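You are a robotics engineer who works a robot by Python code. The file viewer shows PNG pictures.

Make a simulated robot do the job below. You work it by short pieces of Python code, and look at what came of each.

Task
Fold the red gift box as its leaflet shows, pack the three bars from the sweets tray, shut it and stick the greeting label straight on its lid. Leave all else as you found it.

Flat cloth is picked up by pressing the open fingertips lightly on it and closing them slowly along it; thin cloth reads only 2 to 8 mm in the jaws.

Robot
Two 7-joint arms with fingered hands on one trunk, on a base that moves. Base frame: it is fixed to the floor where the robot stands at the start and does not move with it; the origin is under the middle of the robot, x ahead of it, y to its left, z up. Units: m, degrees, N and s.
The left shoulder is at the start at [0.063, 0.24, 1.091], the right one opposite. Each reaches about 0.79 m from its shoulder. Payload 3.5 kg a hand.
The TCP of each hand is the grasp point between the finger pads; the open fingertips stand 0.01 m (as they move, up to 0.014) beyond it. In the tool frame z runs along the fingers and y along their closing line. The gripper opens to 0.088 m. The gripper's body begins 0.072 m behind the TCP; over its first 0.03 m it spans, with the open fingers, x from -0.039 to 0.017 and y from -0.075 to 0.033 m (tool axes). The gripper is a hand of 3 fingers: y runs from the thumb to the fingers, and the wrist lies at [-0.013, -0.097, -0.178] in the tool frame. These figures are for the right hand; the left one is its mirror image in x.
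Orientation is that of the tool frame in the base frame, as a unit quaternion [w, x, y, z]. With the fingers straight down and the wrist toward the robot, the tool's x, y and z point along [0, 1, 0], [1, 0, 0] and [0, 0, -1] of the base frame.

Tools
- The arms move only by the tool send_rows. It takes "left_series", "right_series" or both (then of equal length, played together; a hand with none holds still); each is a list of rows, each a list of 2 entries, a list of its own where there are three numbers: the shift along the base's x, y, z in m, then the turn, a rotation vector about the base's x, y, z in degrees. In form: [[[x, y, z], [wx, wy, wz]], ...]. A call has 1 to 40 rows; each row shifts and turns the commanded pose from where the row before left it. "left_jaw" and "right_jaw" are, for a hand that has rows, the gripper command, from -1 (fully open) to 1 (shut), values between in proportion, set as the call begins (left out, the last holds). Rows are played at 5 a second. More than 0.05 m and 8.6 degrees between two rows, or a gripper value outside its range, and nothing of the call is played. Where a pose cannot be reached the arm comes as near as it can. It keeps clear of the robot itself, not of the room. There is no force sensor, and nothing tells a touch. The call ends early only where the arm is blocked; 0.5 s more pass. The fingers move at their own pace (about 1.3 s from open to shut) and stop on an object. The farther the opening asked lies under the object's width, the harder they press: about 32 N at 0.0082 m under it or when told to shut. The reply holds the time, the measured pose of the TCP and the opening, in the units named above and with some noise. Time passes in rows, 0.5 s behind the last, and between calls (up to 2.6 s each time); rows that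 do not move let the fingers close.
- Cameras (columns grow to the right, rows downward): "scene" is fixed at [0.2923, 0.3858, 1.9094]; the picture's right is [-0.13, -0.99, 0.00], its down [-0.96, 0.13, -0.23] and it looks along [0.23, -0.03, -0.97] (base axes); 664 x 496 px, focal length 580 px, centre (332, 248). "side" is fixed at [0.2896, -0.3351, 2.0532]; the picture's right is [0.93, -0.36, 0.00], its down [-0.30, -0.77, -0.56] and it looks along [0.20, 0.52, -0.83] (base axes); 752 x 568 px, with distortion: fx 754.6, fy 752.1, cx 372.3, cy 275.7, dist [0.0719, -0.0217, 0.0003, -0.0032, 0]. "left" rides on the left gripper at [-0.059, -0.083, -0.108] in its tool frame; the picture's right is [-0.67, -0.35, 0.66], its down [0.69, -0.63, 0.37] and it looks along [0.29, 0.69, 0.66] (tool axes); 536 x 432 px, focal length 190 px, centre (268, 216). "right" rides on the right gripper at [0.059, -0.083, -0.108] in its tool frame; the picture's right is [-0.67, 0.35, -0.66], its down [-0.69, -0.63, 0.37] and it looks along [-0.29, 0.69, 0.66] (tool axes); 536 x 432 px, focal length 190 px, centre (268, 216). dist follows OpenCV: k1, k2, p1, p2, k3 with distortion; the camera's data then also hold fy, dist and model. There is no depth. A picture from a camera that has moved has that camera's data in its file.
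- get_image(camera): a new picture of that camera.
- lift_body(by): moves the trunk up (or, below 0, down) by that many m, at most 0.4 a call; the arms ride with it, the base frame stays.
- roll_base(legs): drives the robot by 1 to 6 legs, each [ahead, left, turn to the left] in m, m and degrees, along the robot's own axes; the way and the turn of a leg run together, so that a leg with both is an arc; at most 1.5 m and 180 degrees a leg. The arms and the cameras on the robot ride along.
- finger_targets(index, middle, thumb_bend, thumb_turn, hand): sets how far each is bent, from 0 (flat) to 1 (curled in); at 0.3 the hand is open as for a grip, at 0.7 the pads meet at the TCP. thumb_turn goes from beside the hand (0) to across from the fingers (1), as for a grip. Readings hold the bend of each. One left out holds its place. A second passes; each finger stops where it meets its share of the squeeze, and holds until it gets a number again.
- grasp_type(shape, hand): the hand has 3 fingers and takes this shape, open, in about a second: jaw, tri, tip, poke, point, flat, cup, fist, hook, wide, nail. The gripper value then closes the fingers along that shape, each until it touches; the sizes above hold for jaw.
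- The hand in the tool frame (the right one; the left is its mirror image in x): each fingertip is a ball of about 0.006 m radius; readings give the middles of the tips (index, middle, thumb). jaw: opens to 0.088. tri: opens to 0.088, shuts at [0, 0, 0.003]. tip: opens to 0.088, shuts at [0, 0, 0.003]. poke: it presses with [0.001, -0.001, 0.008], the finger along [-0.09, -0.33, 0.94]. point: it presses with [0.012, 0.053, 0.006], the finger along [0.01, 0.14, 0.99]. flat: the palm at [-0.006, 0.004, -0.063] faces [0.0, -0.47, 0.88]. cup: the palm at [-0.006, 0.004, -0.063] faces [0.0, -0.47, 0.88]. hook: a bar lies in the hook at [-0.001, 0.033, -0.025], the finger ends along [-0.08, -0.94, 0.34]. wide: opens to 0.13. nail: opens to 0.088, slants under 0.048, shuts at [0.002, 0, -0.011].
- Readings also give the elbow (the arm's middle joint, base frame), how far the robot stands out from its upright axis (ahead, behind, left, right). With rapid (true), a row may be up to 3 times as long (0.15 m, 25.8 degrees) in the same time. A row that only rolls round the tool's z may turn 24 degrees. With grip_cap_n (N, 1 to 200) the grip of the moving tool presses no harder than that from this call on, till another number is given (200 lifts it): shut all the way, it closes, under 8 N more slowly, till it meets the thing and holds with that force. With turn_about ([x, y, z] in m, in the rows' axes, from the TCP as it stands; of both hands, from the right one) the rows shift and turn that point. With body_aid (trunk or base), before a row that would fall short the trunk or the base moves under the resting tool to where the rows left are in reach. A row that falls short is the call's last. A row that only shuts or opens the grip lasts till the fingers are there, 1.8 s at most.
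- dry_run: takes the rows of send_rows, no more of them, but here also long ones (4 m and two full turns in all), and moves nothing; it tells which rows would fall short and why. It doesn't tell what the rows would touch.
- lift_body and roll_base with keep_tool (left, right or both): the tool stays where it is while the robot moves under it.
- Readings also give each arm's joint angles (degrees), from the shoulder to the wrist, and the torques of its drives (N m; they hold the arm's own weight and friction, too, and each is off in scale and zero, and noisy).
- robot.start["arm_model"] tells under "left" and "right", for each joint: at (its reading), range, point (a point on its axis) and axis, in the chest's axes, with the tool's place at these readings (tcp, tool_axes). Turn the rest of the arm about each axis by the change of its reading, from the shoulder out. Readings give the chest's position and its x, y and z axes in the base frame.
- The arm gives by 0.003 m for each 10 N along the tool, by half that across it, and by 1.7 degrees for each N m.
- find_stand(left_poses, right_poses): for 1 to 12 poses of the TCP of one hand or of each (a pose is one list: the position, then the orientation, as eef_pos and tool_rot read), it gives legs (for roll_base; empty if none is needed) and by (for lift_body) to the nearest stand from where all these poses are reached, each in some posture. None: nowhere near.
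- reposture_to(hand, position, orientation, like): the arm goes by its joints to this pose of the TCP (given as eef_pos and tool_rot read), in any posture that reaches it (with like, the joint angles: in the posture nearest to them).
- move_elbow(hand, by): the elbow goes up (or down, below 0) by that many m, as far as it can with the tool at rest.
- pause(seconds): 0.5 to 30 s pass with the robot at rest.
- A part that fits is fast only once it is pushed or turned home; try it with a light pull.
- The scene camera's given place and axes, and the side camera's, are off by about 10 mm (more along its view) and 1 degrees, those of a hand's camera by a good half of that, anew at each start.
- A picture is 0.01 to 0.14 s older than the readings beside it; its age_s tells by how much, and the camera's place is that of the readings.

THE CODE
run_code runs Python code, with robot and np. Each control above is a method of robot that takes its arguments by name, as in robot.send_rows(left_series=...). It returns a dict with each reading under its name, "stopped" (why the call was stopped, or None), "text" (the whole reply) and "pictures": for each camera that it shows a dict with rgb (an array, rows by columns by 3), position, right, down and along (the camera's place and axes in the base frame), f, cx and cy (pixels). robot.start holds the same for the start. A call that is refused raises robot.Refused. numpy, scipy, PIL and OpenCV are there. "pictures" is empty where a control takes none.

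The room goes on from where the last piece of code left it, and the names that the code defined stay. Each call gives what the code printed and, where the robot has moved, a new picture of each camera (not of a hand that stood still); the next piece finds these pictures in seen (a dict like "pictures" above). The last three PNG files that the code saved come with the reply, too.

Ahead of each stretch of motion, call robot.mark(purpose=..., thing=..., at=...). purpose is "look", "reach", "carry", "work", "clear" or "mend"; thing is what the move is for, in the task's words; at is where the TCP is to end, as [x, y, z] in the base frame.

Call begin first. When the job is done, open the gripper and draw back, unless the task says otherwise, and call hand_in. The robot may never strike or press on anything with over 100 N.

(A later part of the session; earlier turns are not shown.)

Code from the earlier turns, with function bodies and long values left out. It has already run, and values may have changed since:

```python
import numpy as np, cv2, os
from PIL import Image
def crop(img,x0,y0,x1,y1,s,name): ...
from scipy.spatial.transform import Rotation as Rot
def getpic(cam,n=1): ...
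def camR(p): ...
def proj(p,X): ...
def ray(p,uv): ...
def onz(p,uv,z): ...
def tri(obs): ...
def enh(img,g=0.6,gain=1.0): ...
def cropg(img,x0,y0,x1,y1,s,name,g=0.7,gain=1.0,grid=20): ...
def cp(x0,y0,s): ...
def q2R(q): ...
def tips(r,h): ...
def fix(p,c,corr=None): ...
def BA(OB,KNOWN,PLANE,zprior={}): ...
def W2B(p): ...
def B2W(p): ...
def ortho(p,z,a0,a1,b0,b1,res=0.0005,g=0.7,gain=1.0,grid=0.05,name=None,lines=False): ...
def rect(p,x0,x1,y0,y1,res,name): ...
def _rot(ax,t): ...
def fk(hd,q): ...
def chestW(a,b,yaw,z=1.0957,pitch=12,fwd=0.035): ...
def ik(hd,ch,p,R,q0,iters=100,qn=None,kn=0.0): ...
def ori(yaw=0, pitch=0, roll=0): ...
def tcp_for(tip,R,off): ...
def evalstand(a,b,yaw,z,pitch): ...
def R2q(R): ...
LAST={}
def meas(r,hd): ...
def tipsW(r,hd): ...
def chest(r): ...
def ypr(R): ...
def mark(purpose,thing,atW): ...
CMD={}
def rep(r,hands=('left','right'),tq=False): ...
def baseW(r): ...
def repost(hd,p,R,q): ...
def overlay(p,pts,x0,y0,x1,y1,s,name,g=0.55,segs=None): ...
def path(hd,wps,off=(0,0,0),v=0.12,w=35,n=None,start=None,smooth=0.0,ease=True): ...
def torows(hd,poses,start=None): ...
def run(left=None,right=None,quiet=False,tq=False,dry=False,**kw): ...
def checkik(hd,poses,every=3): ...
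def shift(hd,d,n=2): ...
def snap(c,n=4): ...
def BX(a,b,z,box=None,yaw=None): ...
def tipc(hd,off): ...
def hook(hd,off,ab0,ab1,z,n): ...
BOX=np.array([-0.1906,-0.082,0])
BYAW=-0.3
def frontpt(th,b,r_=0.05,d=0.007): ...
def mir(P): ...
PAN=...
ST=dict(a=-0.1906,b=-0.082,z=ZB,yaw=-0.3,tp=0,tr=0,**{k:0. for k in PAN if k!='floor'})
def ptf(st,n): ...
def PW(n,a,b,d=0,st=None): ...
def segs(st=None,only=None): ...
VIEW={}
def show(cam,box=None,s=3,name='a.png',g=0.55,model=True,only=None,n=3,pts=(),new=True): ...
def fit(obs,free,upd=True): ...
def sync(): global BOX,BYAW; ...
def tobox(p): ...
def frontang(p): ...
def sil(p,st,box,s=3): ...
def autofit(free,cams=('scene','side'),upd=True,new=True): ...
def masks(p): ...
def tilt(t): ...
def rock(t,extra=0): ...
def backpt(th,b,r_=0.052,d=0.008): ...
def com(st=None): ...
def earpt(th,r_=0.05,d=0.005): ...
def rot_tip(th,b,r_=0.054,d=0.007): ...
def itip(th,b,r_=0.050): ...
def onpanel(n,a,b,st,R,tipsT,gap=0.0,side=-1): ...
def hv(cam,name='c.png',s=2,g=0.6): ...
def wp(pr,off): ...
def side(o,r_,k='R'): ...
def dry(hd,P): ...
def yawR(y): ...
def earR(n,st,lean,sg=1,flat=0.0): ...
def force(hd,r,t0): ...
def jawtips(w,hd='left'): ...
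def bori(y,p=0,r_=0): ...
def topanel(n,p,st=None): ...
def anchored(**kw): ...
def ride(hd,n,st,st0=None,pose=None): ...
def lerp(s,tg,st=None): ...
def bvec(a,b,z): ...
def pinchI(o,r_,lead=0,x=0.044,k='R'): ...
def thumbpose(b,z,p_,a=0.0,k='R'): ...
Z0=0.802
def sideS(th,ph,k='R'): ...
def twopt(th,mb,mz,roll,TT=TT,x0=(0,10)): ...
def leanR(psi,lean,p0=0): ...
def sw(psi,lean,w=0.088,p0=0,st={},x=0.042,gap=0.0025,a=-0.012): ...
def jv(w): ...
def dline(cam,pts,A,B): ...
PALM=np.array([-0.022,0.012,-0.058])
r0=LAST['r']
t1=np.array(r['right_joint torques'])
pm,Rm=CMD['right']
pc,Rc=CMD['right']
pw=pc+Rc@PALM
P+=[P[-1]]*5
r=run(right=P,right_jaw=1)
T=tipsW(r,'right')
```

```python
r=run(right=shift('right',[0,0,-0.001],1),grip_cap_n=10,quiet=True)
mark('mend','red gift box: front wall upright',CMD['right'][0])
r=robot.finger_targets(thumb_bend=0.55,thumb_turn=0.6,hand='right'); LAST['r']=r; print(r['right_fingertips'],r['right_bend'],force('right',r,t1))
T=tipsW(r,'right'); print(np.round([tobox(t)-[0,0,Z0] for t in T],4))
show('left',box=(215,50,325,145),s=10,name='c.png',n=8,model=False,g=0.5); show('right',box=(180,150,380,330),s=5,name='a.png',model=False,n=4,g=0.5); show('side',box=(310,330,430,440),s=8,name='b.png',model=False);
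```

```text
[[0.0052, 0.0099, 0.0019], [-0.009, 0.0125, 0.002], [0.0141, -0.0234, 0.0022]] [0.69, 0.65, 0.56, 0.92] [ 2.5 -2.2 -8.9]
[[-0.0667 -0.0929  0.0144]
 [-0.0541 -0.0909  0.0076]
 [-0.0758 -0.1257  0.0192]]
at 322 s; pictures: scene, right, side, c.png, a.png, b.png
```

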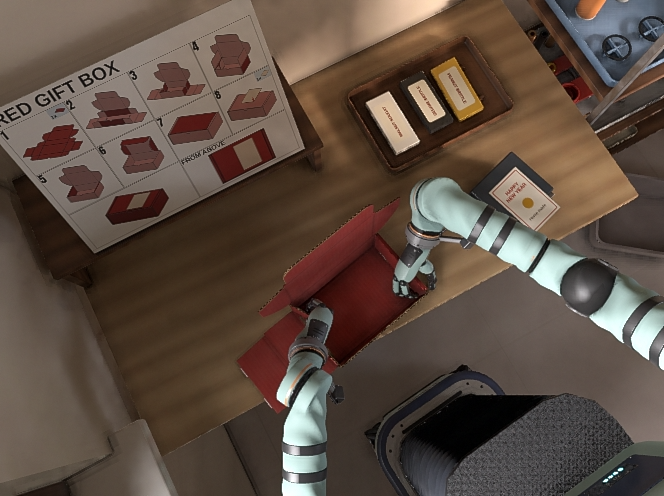

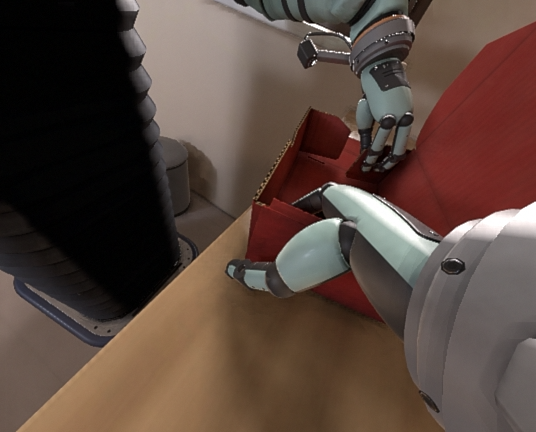

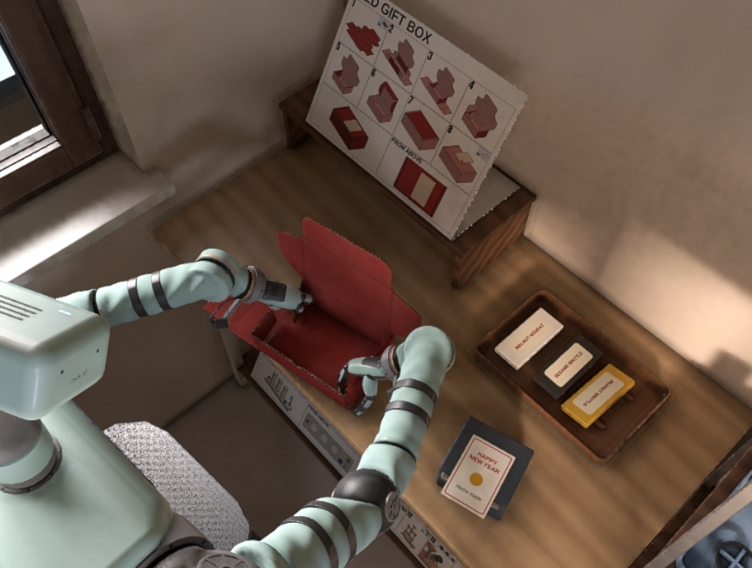

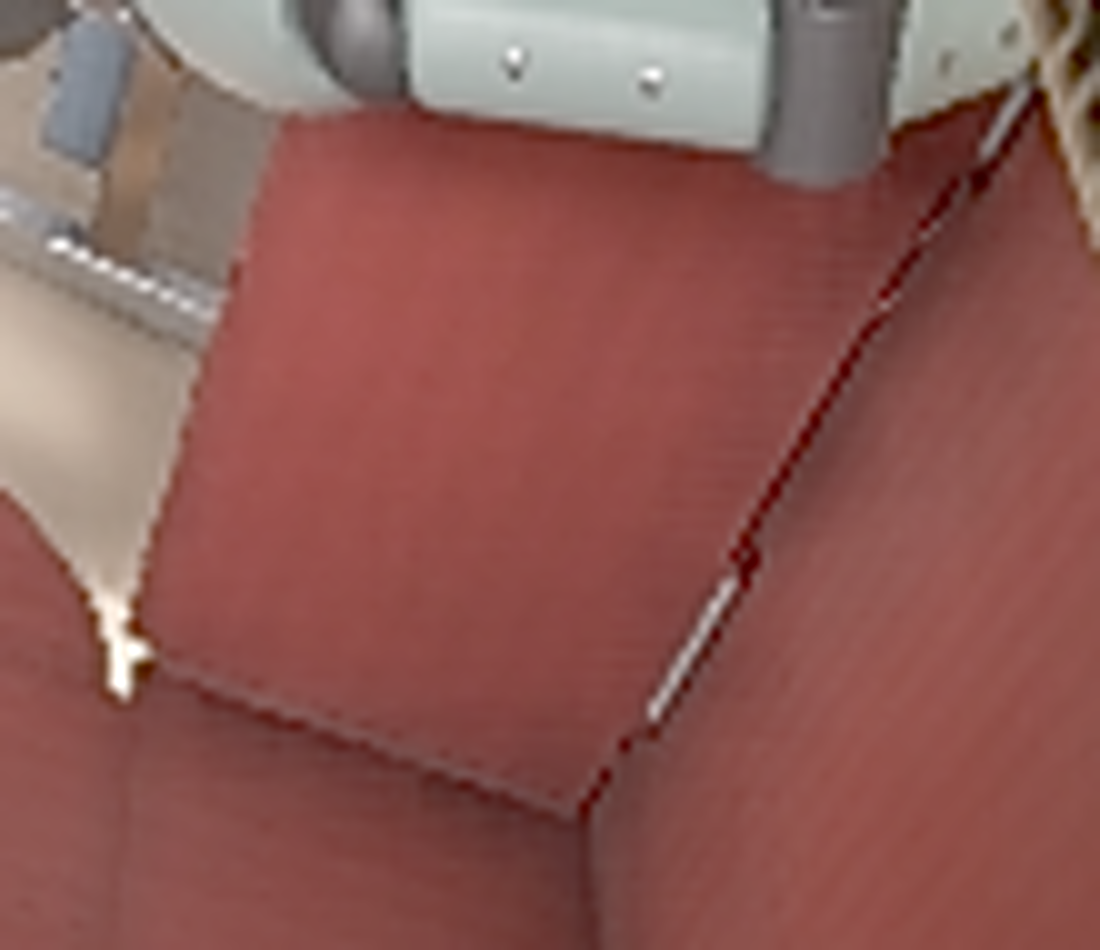

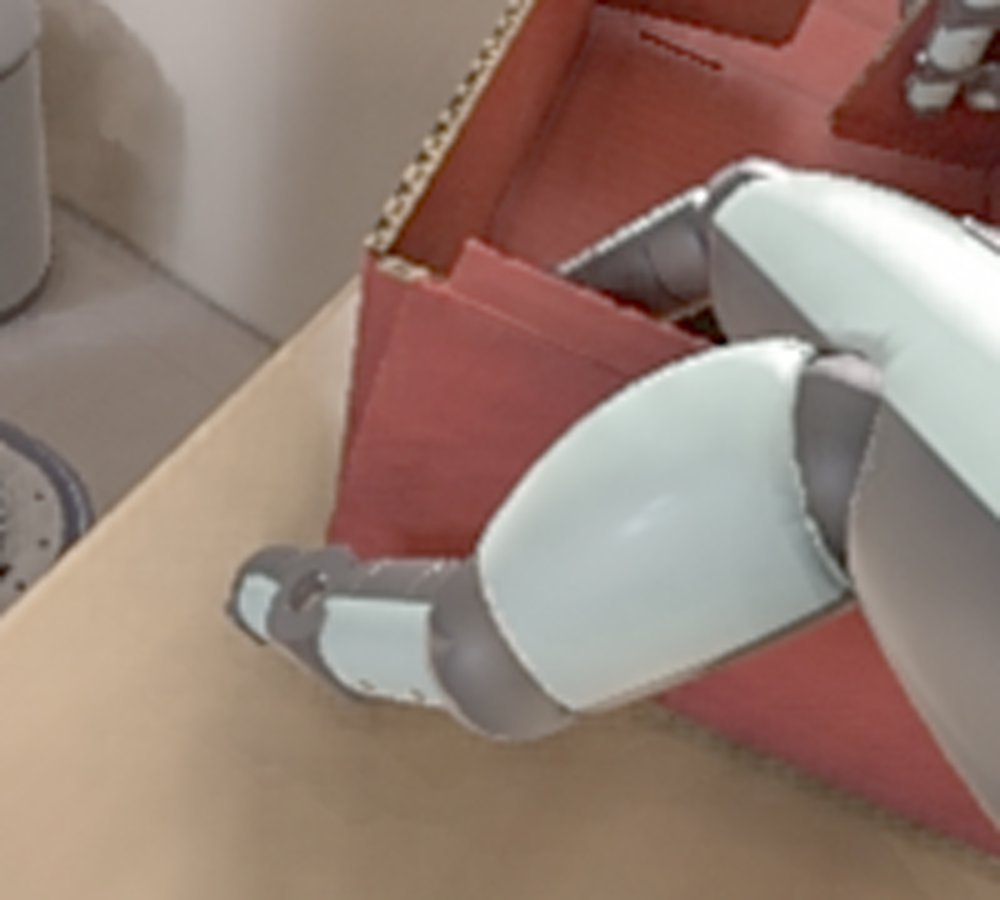

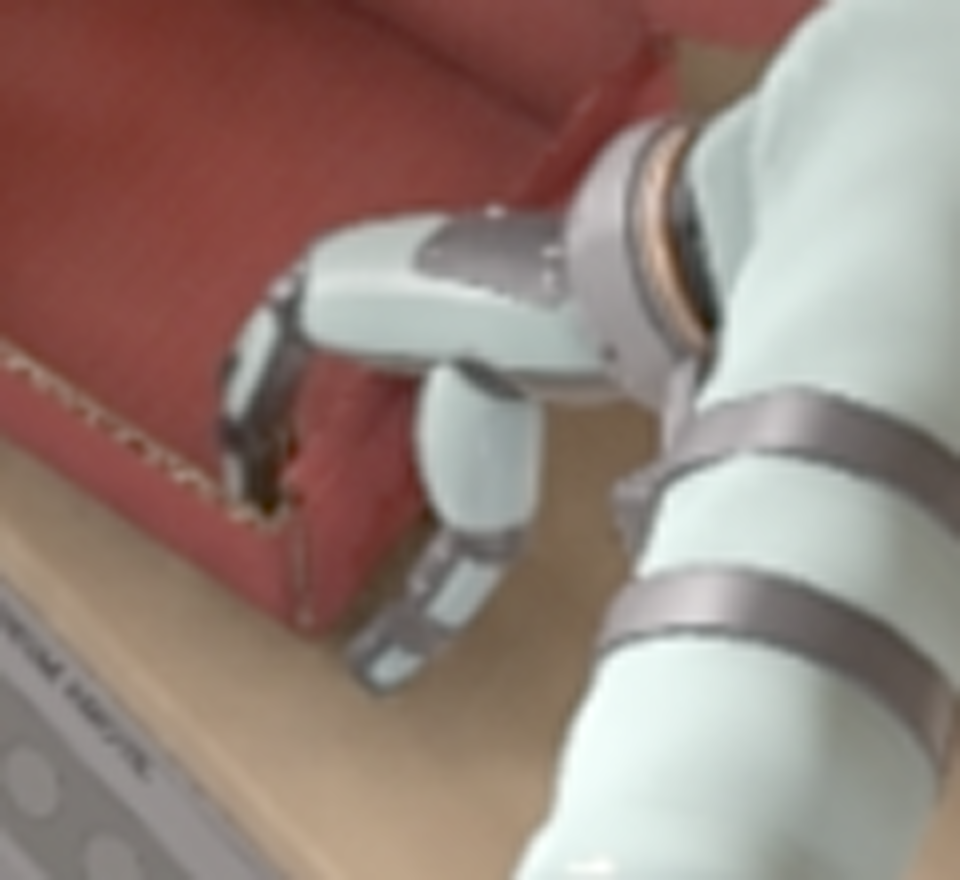

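```python
p_,c_=VIEW['right']; print(np.round((proj(p_,W2B(T))-[180,150])*5))
show('scene',s=4,name='b.png'); show('side',s=4,name='c.png')
obs=[('right',(332,535),'floor',-0.0695,-0.109),('right',(372,247),'F',-0.137,-0.105),('right',(418,280),'OR',-0.07,-0.177),('right',(1000,855),'floor',0.04,-0.109)]
show('right',box=(180,150,380,330),s=5,name='a.png',new=False,g=0.5)
print(r['text'][:900])
```

```text
[[386. 463.]
 [447. 504.]
 [253. 593.]]
time_s: 322.5
left_eef_pos: [0.4276, 0.4146, 0.8347]
left_tool_rot: [-0.026, 0.849, 0.491, 0.194]
left_width: 0.0
left_shape: jaw
left_bend: [0.71, 0.71, 0.68, 1.0]
left_fingertips: [[-0.0057, 0.0012, 0.0033], [0.0105, 0.0033, 0.0034], [-0.0004, -0.0063, 0.0018]]
left_joint angles: [20.7, 30.4, -26.0, 98.9, 52.4, -57.6, -15.5]
left_joint torques: [8.92, 4.28, 3.43, 3.9, -0.08, 0.23, -0.13]
left_elbow: [0.0105, 0.4512, 0.9677]
right_eef_pos: [0.4559, 0.2033, 0.8159]
right_tool_rot: [-0.23, -0.252, 0.937, -0.077]
right_width: 0.0193
right_shape: fingers
right_bend: [0.69, 0.65, 0.56, 0.92]
right_fingertips: [[0.0052, 0.0099, 0.0019], [-0.009, 0.0125, 0.002], [0.0141, -0.0234, 0.0022]]
right_joint angles: [49.9, 8.3, -23.6, 45.6, 108.5, -117.0, -21.8]
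right_joint torques: [6.04, 3.76, -0.08, 0.23, -1.55, -0.6, 0.11]
right_elbow: [0.3928, -0.0372, 1.0268]
trunk travel left (down, up): [-0.29
at 322 s; pictures: b.png, c.png, a.png
```

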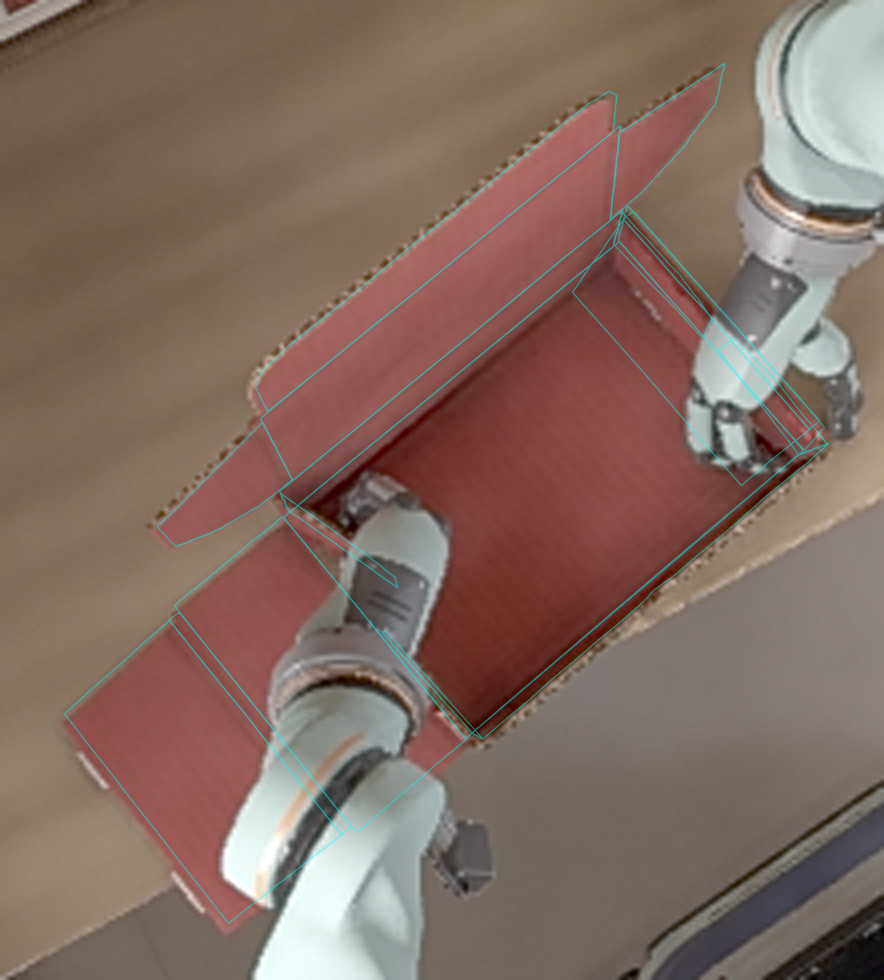

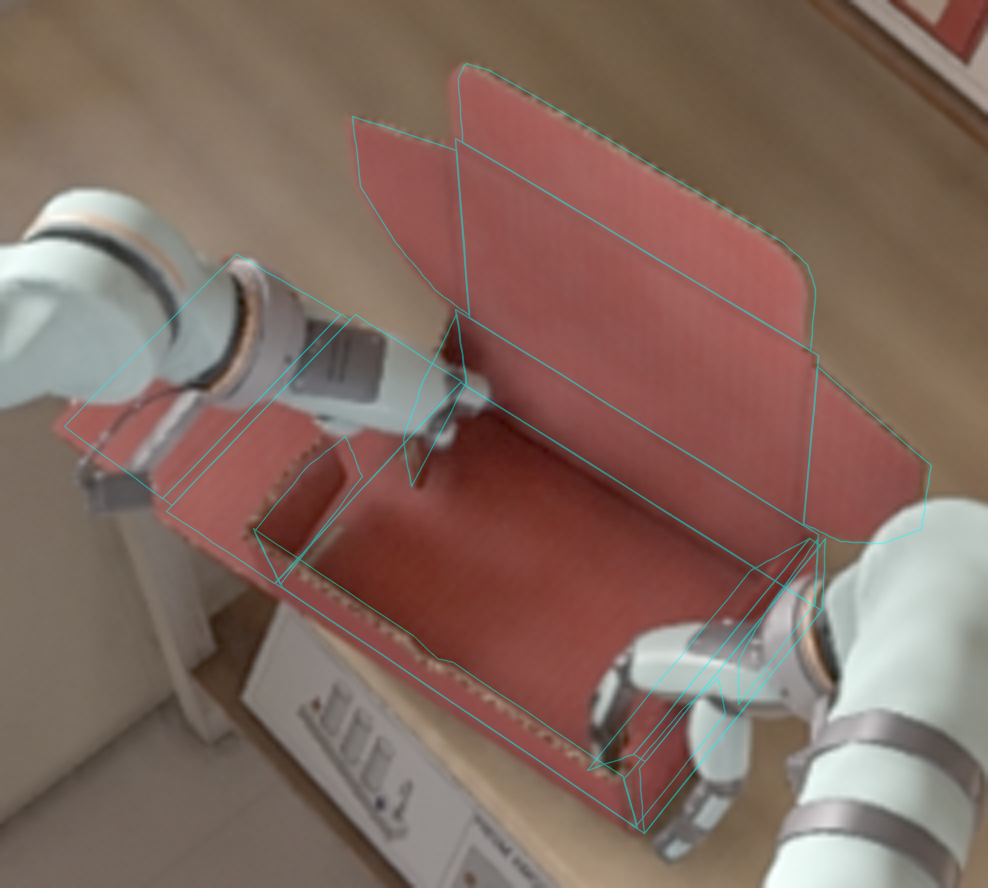

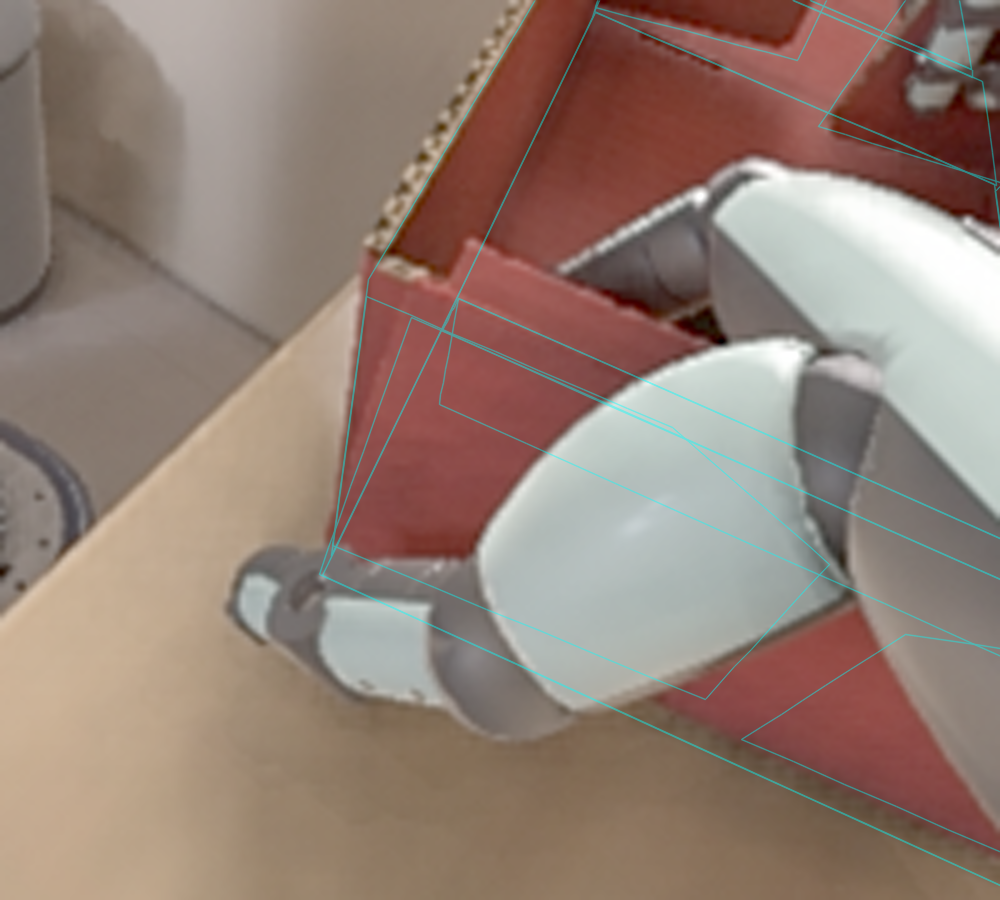

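```python
ST.update(b=-0.1895,a=-0.1435); ST.update(SR=68,IR=112,OR=91); sync()
r=robot.finger_targets(thumb_bend=0.66,thumb_turn=0.35,hand='right'); LAST['r']=r; print(r['right_fingertips'],r['right_bend'],force('right',r,t1))
T=tipsW(r,'right'); print(np.round([tobox(t)-[0,0,Z0] for t in T],4))
show('scene',box=(385,245,455,315),s=12,name='c.png',n=6,model=False); show('right',box=(180,150,380,330),s=5,name='a.png',model=False,n=4,g=0.5); show('side',box=(310,330,430,440),s=8,name='b.png',model=False);
```

```text
[[0.0052, 0.0099, 0.0019], [-0.009, 0.0125, 0.002], [0.0191, -0.0132, 0.0028]] [0.69, 0.65, 0.66, 0.87] [ 1.4 -3.1 -8.3]
[[-0.066  -0.0971  0.0143]
 [-0.0534 -0.0951  0.0075]
 [-0.0795 -0.1195  0.0207]]
at 324 s; pictures: scene, right, side, c.png, a.png, b.png
```

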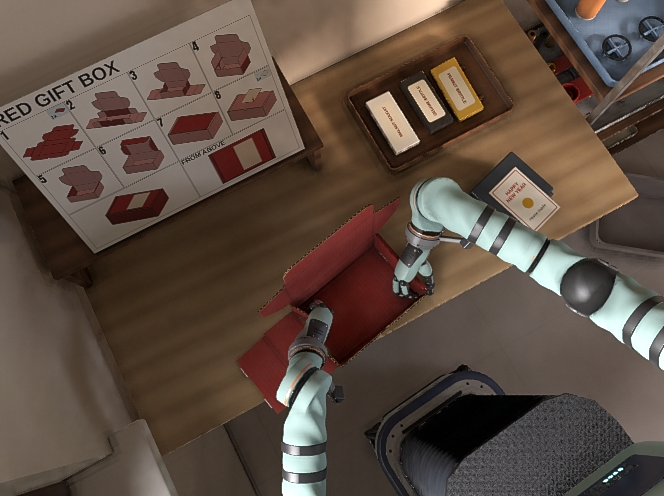

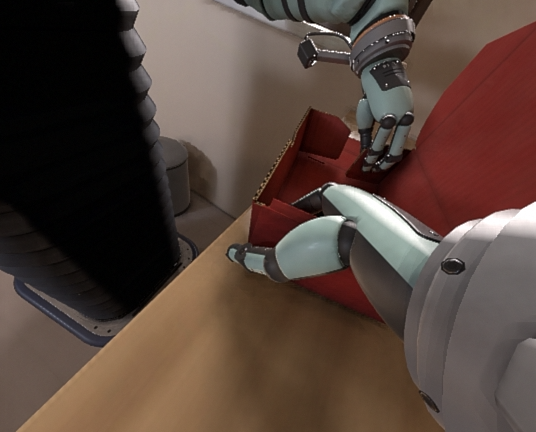

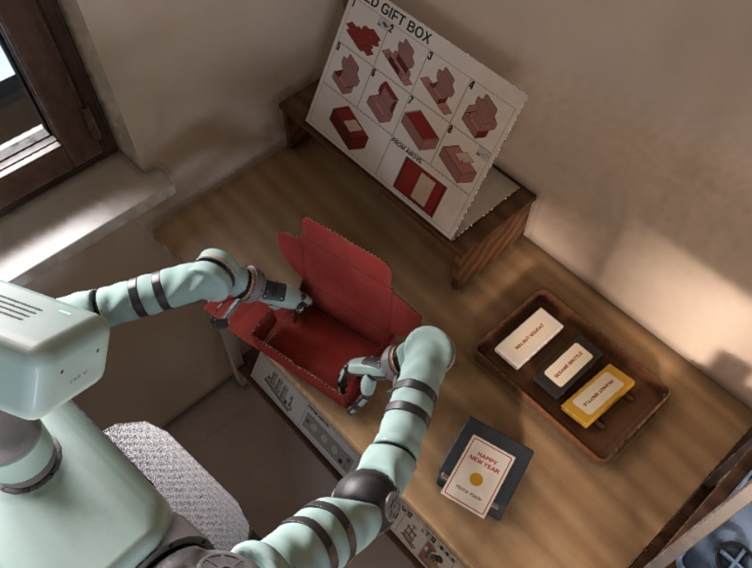

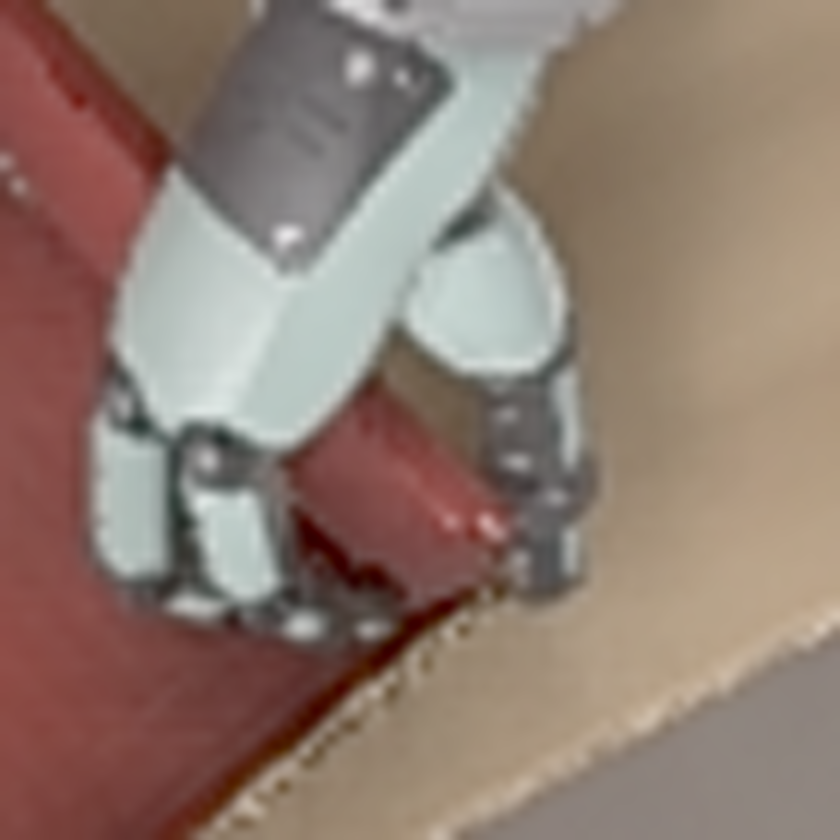

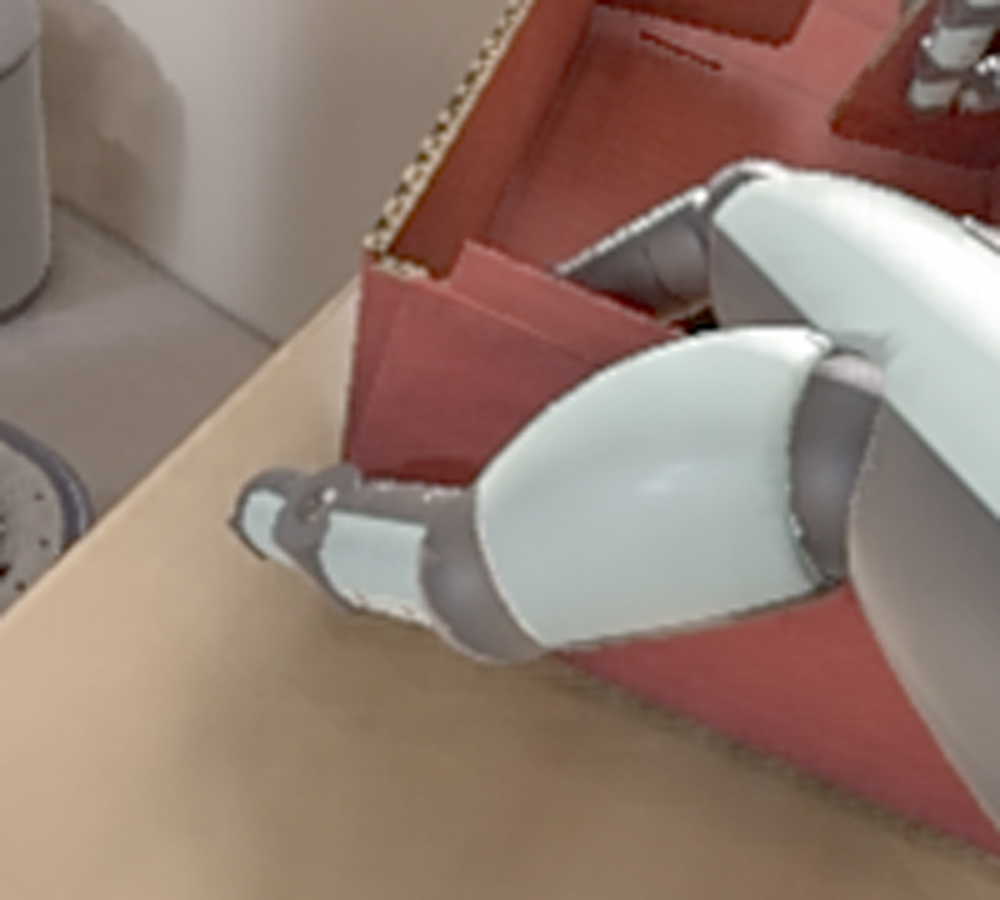

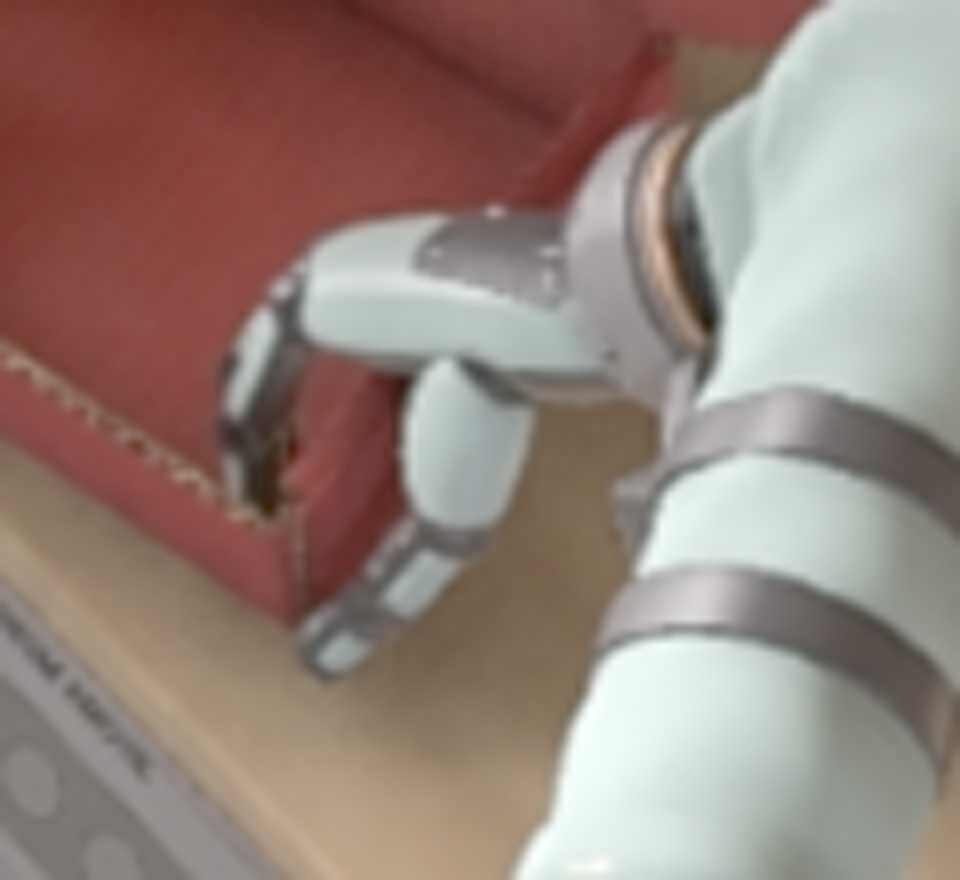

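```python
import inspect
show('scene',None,4,'a.png',model=False)
show('side',None,4,'b.png',model=False)
p1=hv('left',None if False else 'c0.png'); p2=hv('right','c1.png')
im=np.hstack([np.array(Image.open('c0.png')),np.array(Image.open('c1.png'))]); Image.fromarray(im).save('c.png')
r=LAST['r']; rep(r)
print(PAN)
```

```text
L t323.8 p[-0.1319 -0.0989  0.8349] ypr[-49.4   9.   20.8] w0.0000 err[1.2 0.8 1.2] 0.2deg
   q [ 21  30 -26  99  52 -58 -15] elb [-0.51  0.09  0.97] bend [0.71, 0.71, 0.68, 1.0] tips [[-0.134, -0.1029, 0.83], [-0.1224, -0.0968, 0.8355], [-0.1353, -0.094, 0.8322]]
R t323.8 p[-0.1821 -0.3065  0.8158] ypr[98.5 -1.8 28. ] w0.0124 err[1.5 2.1 2.3] 1.1deg
   q [  50    8  -24   46  108 -117  -22] elb [-0.33 -0.51  1.03] bend [0.69, 0.65, 0.66, 0.87] tips [[-0.1891, -0.2976, 0.8163], [-0.1772, -0.2932, 0.8095], [-0.198, -0.3223, 0.8227]]
{'floor': (None, None, None, [(-0.0695, -0.109), (-0.0695, 0.109), (0.0695, 0.109), (0.0695, -0.109)]), 'F': ('floor', (-0.0695, 0), (0, 1, 0), [(-0.0695, -0.105), (-0.137, -0.105), (-0.137, -0.011), (-0.126, 0), (-0.137, 0.011), (-0.137, 0.105), (-0.0695, 0.105)]), 'B': ('floor', (0.0695, 0), (0, -1, 0), [(0.0695, -0.105), (0.1385, -0.105), (0.1385, 0.105), (0.0695, 0.105)]), 'FL': ('F', (0, 0.105), (1, 0, 0), [(-0.073, 0.105), (-0.075, 0.17), (-0.119, 0.17), (-0.132, 0.145), (-0.134, 0.105)]), 'FR': ('F', (0, -0.105), (-1, 0, 0), [(-0.073, -0.105), (-0.075, -0.17), (-0.119, -0.17), (-0.132, -0.145), (-0.134, -0.105)]), 'BL': ('B', (0, 0.105), (1, 0, 0), [(0.073, 0.105), (0.075, 0.17), (0.119, 0.17), (0.132, 0.145), (0.134, 0.105)]), 'BR': ('B', (0, -0.105), (-1, 0, 0), [(0.073, -0.105), (0.075, -0.17), (0.119, -0.17), (0.132, -0.145), (0.134, -0.105)]), 'lid': ('B', (0.1385, 0), (0, -1, 0), [(0.1385, -0.097), (0.2735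, -0.097), (0.2735, 0.097), (0.1385, 0.097)]), 'DL': ('lid', (0, 0.097), (1, 0, 0), [(0.14, 0.097), (0.145, 0.117), (0.165, 0.139), (0.195, 0.157), (0.246, 0.157), (0.265, 0.097)]), 'DR': ('lid', (0, -0.097), (-1, 0, 0), [(0.14, -0.097), (0.145, -0.117), (0.165, -0.139), (0.195, -0.157), (0.246, -0.157), (0.265, -0.097)]), 'T': ('lid', (0.2735, 0), (0, -1, 0), [(0.2735, -0.093), (0.317, -0.093), (0.33, -0.088), (0.335, -0.075), (0.335, 0.075), (0.33, 0.088), (0.317, 0.093), (0.2735, 0.093)]), 'OL': ('floor', (0, 0.109), (1, 0, 0), [(-0.07, 0.109), (-0.07, 0.177), (0.07, 0.177), (0.07, 0.109)]), 'SL': ('OL', (0, 0.177), (1, 0, 0), [(-0.066, 0.177), (-0.066, 0.183), (0.066, 0.183), (0.066, 0.177)]), 'IL': ('SL', (0, 0.183), (1, 0, 0), [(-0.066, 0.183), (-0.0633, 0.2495), (0.0633, 0.2495), (0.066, 0.183)]), 'OR': ('floor', (0, -0.109), (-1, 0, 0), [(-0.07, -0.109), (-0.07, -0.177), (0.07, -0.177), (0.07, -0.109)]), 'SR': ('OR', (0, -0.177), (-1, 0, 0), [(-0.066, -0.177), (-0.066, -0.183), (0.066, -0.183), (0.066, -0.177)]), 'IR': ('SR', (0, -0.183), (-1, 0, 0), [(-0.066, -0.183), (-0.0633, -0.2495), (0.0633, -0.2495), (0.066, -0.183)])}
at 324 s; pictures: b.png, c0.png, c1.png
```

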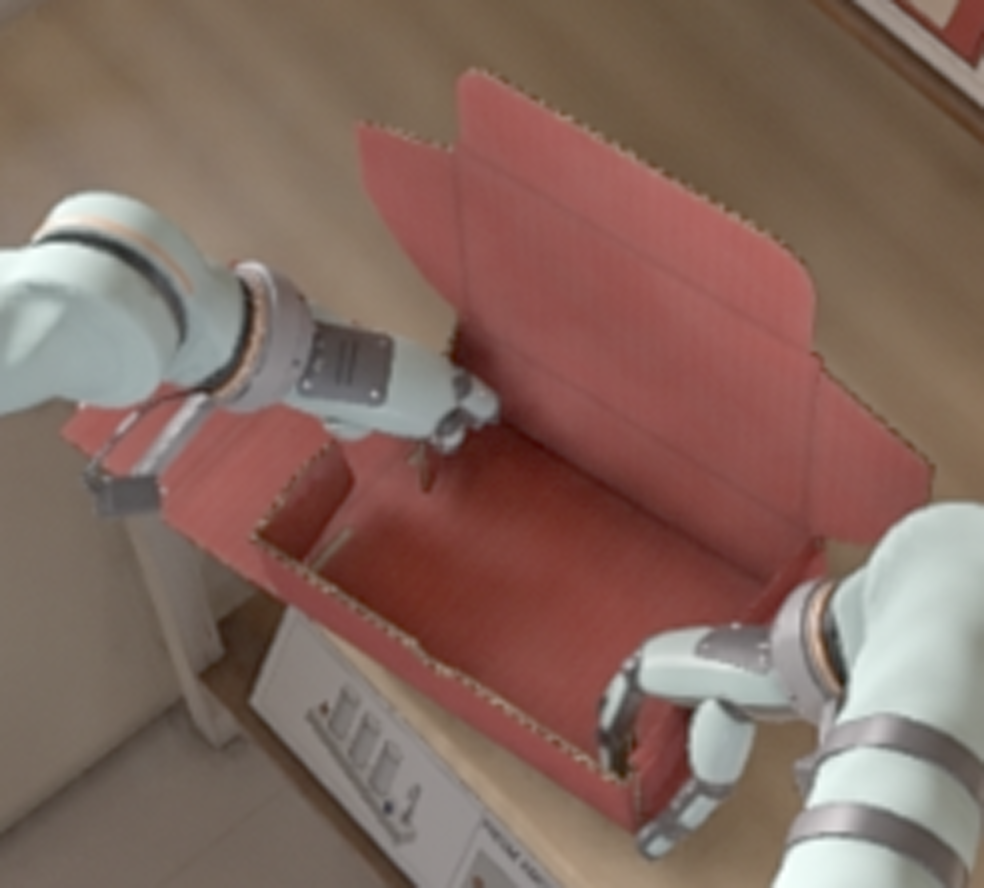

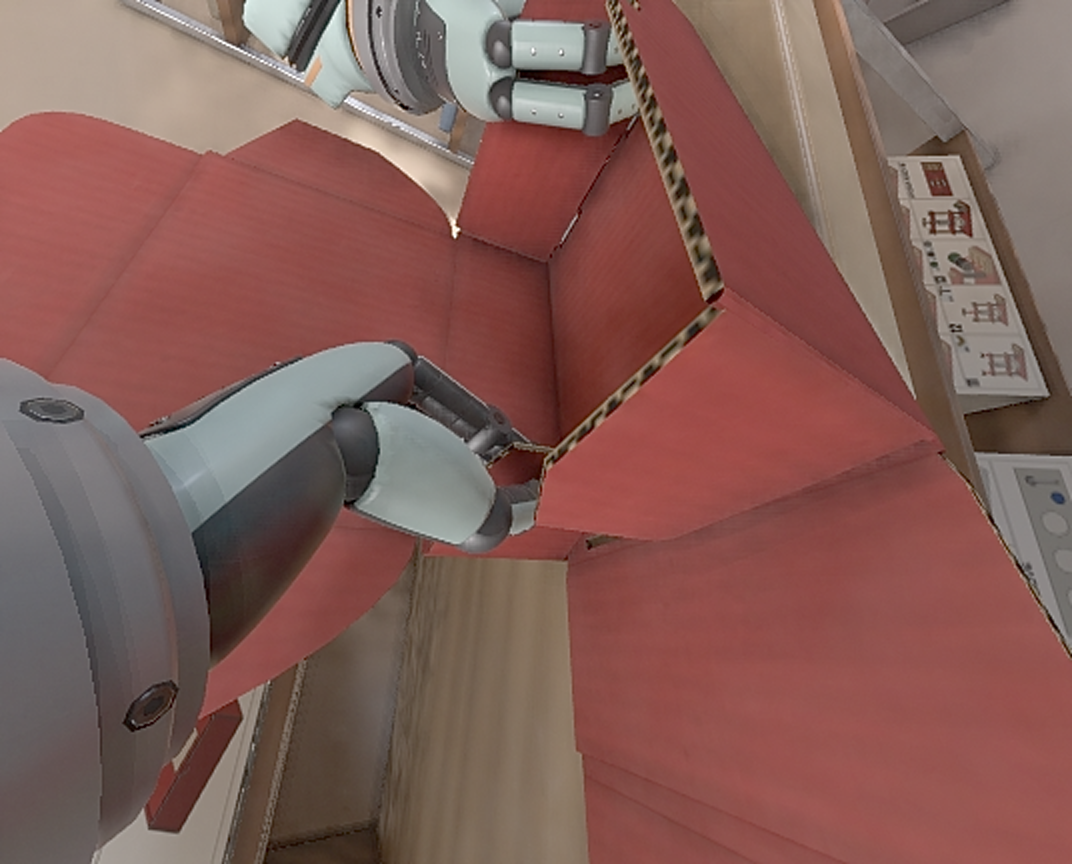

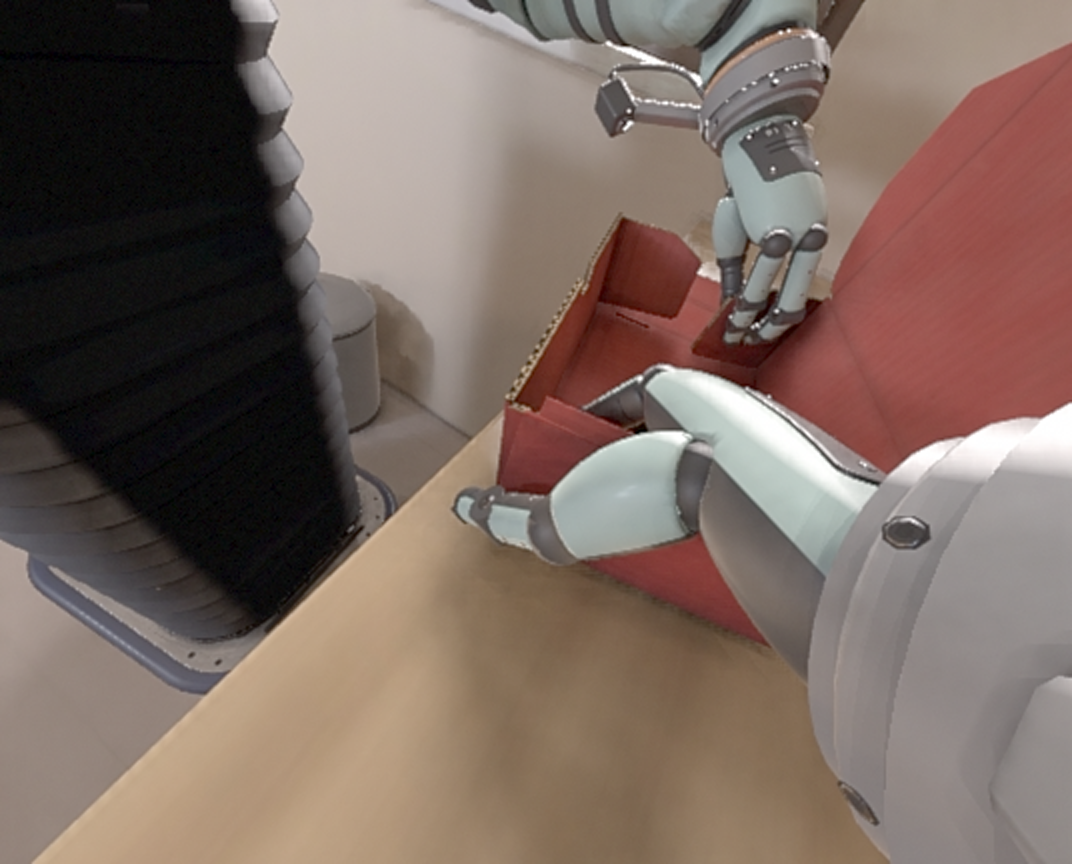

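```python
show('left',(215,20,345,145),8,'a.png',model=False,n=5)
show('right',(215,165,345,290),8,'b.png',model=False,n=5)
show('side',(330,290,470,400),7,'c.png',model=False,n=5) if False else None
a=show('side',None,4,None,model=False,n=5); print(VIEW['side'][1](0,0))
u=proj(VIEW['side'][0],W2B(PW('OR',0,-0.177)))[0]; print(u)
show('side',(int(u[0])-50,int(u[1])-50,int(u[0])+50,int(u[1])+60),9,'c.png',model=False,n=5)
```

```text
[187.5 199.5]
[370.50781835 361.90689001]
at 324 s; pictures: a.png, b.png, c.png
```

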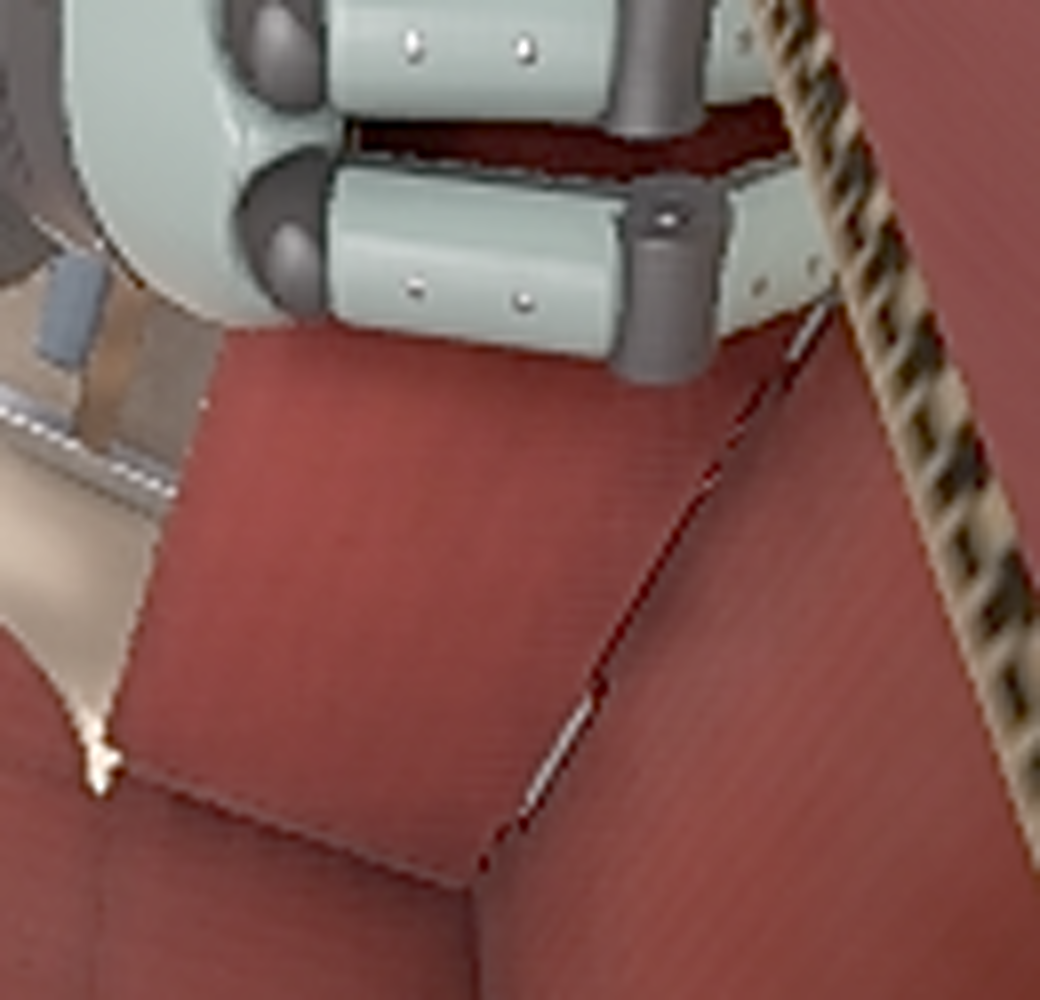

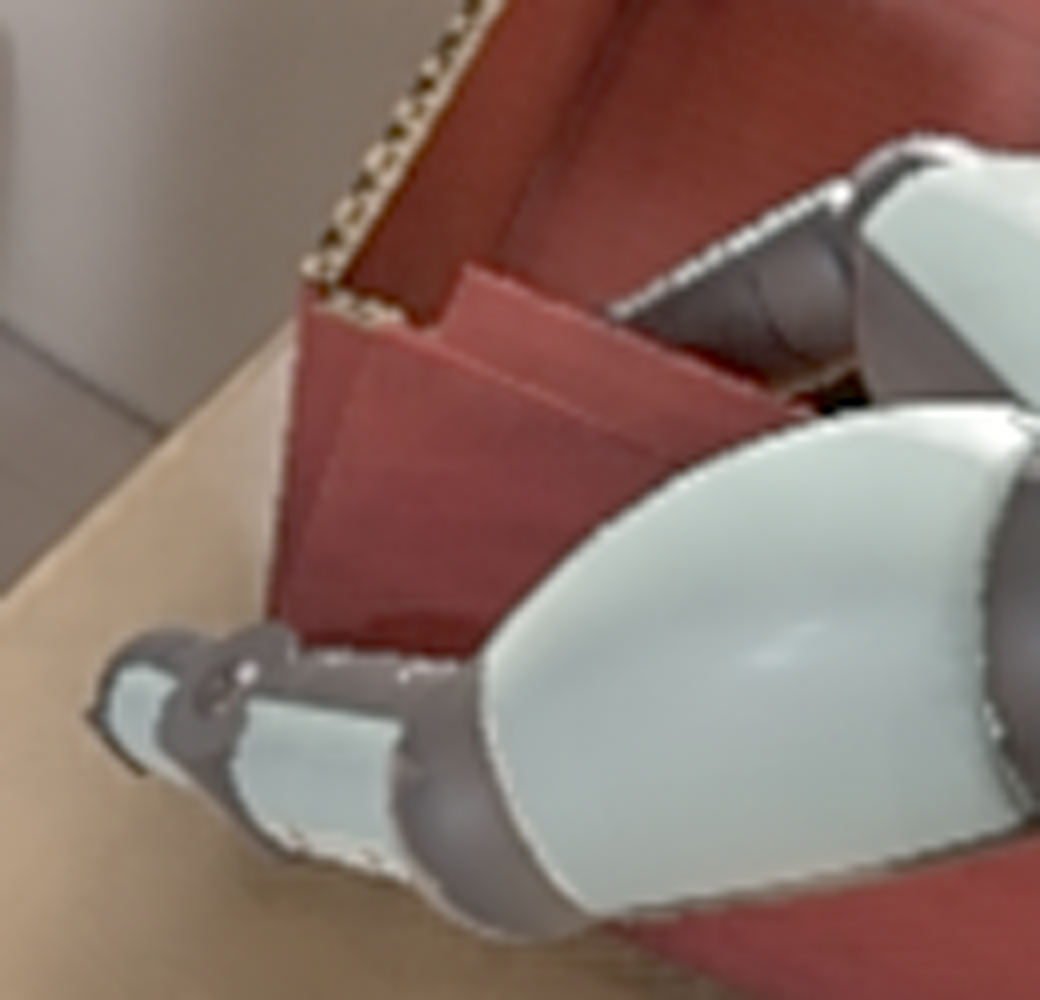

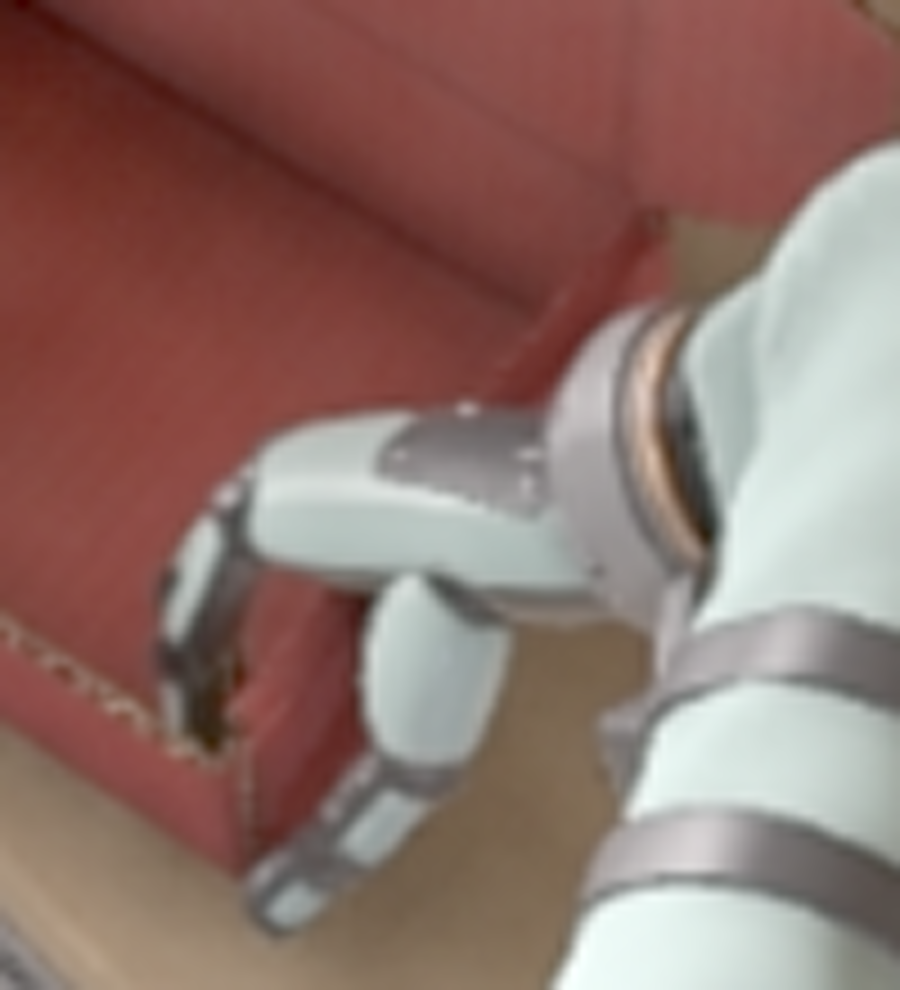

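```python
sync()
print(PALM, t1, BOX, BYAW)
p,R=CMD['right']; pc=p+R@PALM; print('palm box',tobox(pc), 'tips',[np.round(tobox(x),4) for x in tipsW(LAST['r'],'right')])
print('force now',force('right',LAST['r'],t1))
ax=BX(1,0,0)-BX(0,0,0)
def swing(deg,dz=0.0,n=3):
    p,R=CMD['right']; pc=p+R@PALM
    R2=Rot.from_rotvec(ax*np.radians(deg)).as_matrix()@R
    return path('right',[(pc+[0,0,dz],R2)],off=PALM,n=n)
s=swing(2.4,0,3); print(tobox(s[-1][0])-tobox(p))
def tabpic(name=None): return show('left',(265,45,325,140),10,name,model=False,n=5,g=0.6)
def cornerpic(name=None): return show('right',(245,185,305,250),10,name,model=False,n=5,g=0.6)
T0=tabpic(); C0=cornerpic()
```

```text
[-0.022  0.012 -0.058] [8.56 1.59 1.82 2.51 0.17 0.19 0.02] [-0.1435 -0.1895  0.    ] 11.320189404682118
palm box [-0.01484392 -0.09763804  0.85318259] tips [array([-0.066 , -0.0971,  0.8163]), array([-0.0534, -0.0951,  0.8095]), array([-0.0795, -0.1195,  0.8227])]
force now [ 1.4 -3.1 -8.3]
[ 0.          0.00167088 -0.00043686]
at 324 s; pictures: none, as the robot has not moved
```

```python
p,R=meas(LAST['r'],'right')
for a in np.arange(-0.06,0.041,0.01):
    print(round(a,3),np.round(R.T@(BX(a,-0.103,0.8735)-p),4))
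print(np.round(R,3))
```

```text
-0.06 [ 0.0265  0.0026 -0.0514]
-0.05 [ 0.0177  0.0029 -0.0561]
-0.04 [ 0.0089  0.0033 -0.0608]
-0.03 [ 0.0001  0.0036 -0.0655]
-0.02 [-0.0087  0.004  -0.0702]
-0.01 [-0.0176  0.0043 -0.0749]
0.0 [-0.0264  0.0047 -0.0796]
0.01 [-0.0352  0.005  -0.0843]
0.02 [-0.044   0.0054 -0.089 ]
0.03 [-0.0528  0.0057 -0.0937]
0.04 [-0.0616  0.006  -0.0984]
[[-0.873 -0.162 -0.46 ]
 [-0.13   0.986 -0.101]
 [ 0.47  -0.028 -0.882]]
at 324 s; pictures: none, as the robot has not moved
```

```python
p,R=meas(LAST['r'],'right')
pts=[p+R@np.array(x) for x in [PALM,(-0.006,0.004,-0.063)]]+list(tipsW(LAST['r'],'right'))
show('left',(185,0,345,145),7,'a.png',pts=pts,only=['floor','OR','SR','IR','B','F'])
show('right',(215,140,425,330),5,'b.png',pts=pts,only=['floor','OR','SR','IR','B','F','FR'])
show('side',(320,311,440,421),9,'c.png',pts=pts,only=['floor','OR','SR','IR','B','F','FR'])
```

```text
at 324 s; pictures: a.png, b.png, c.png
```

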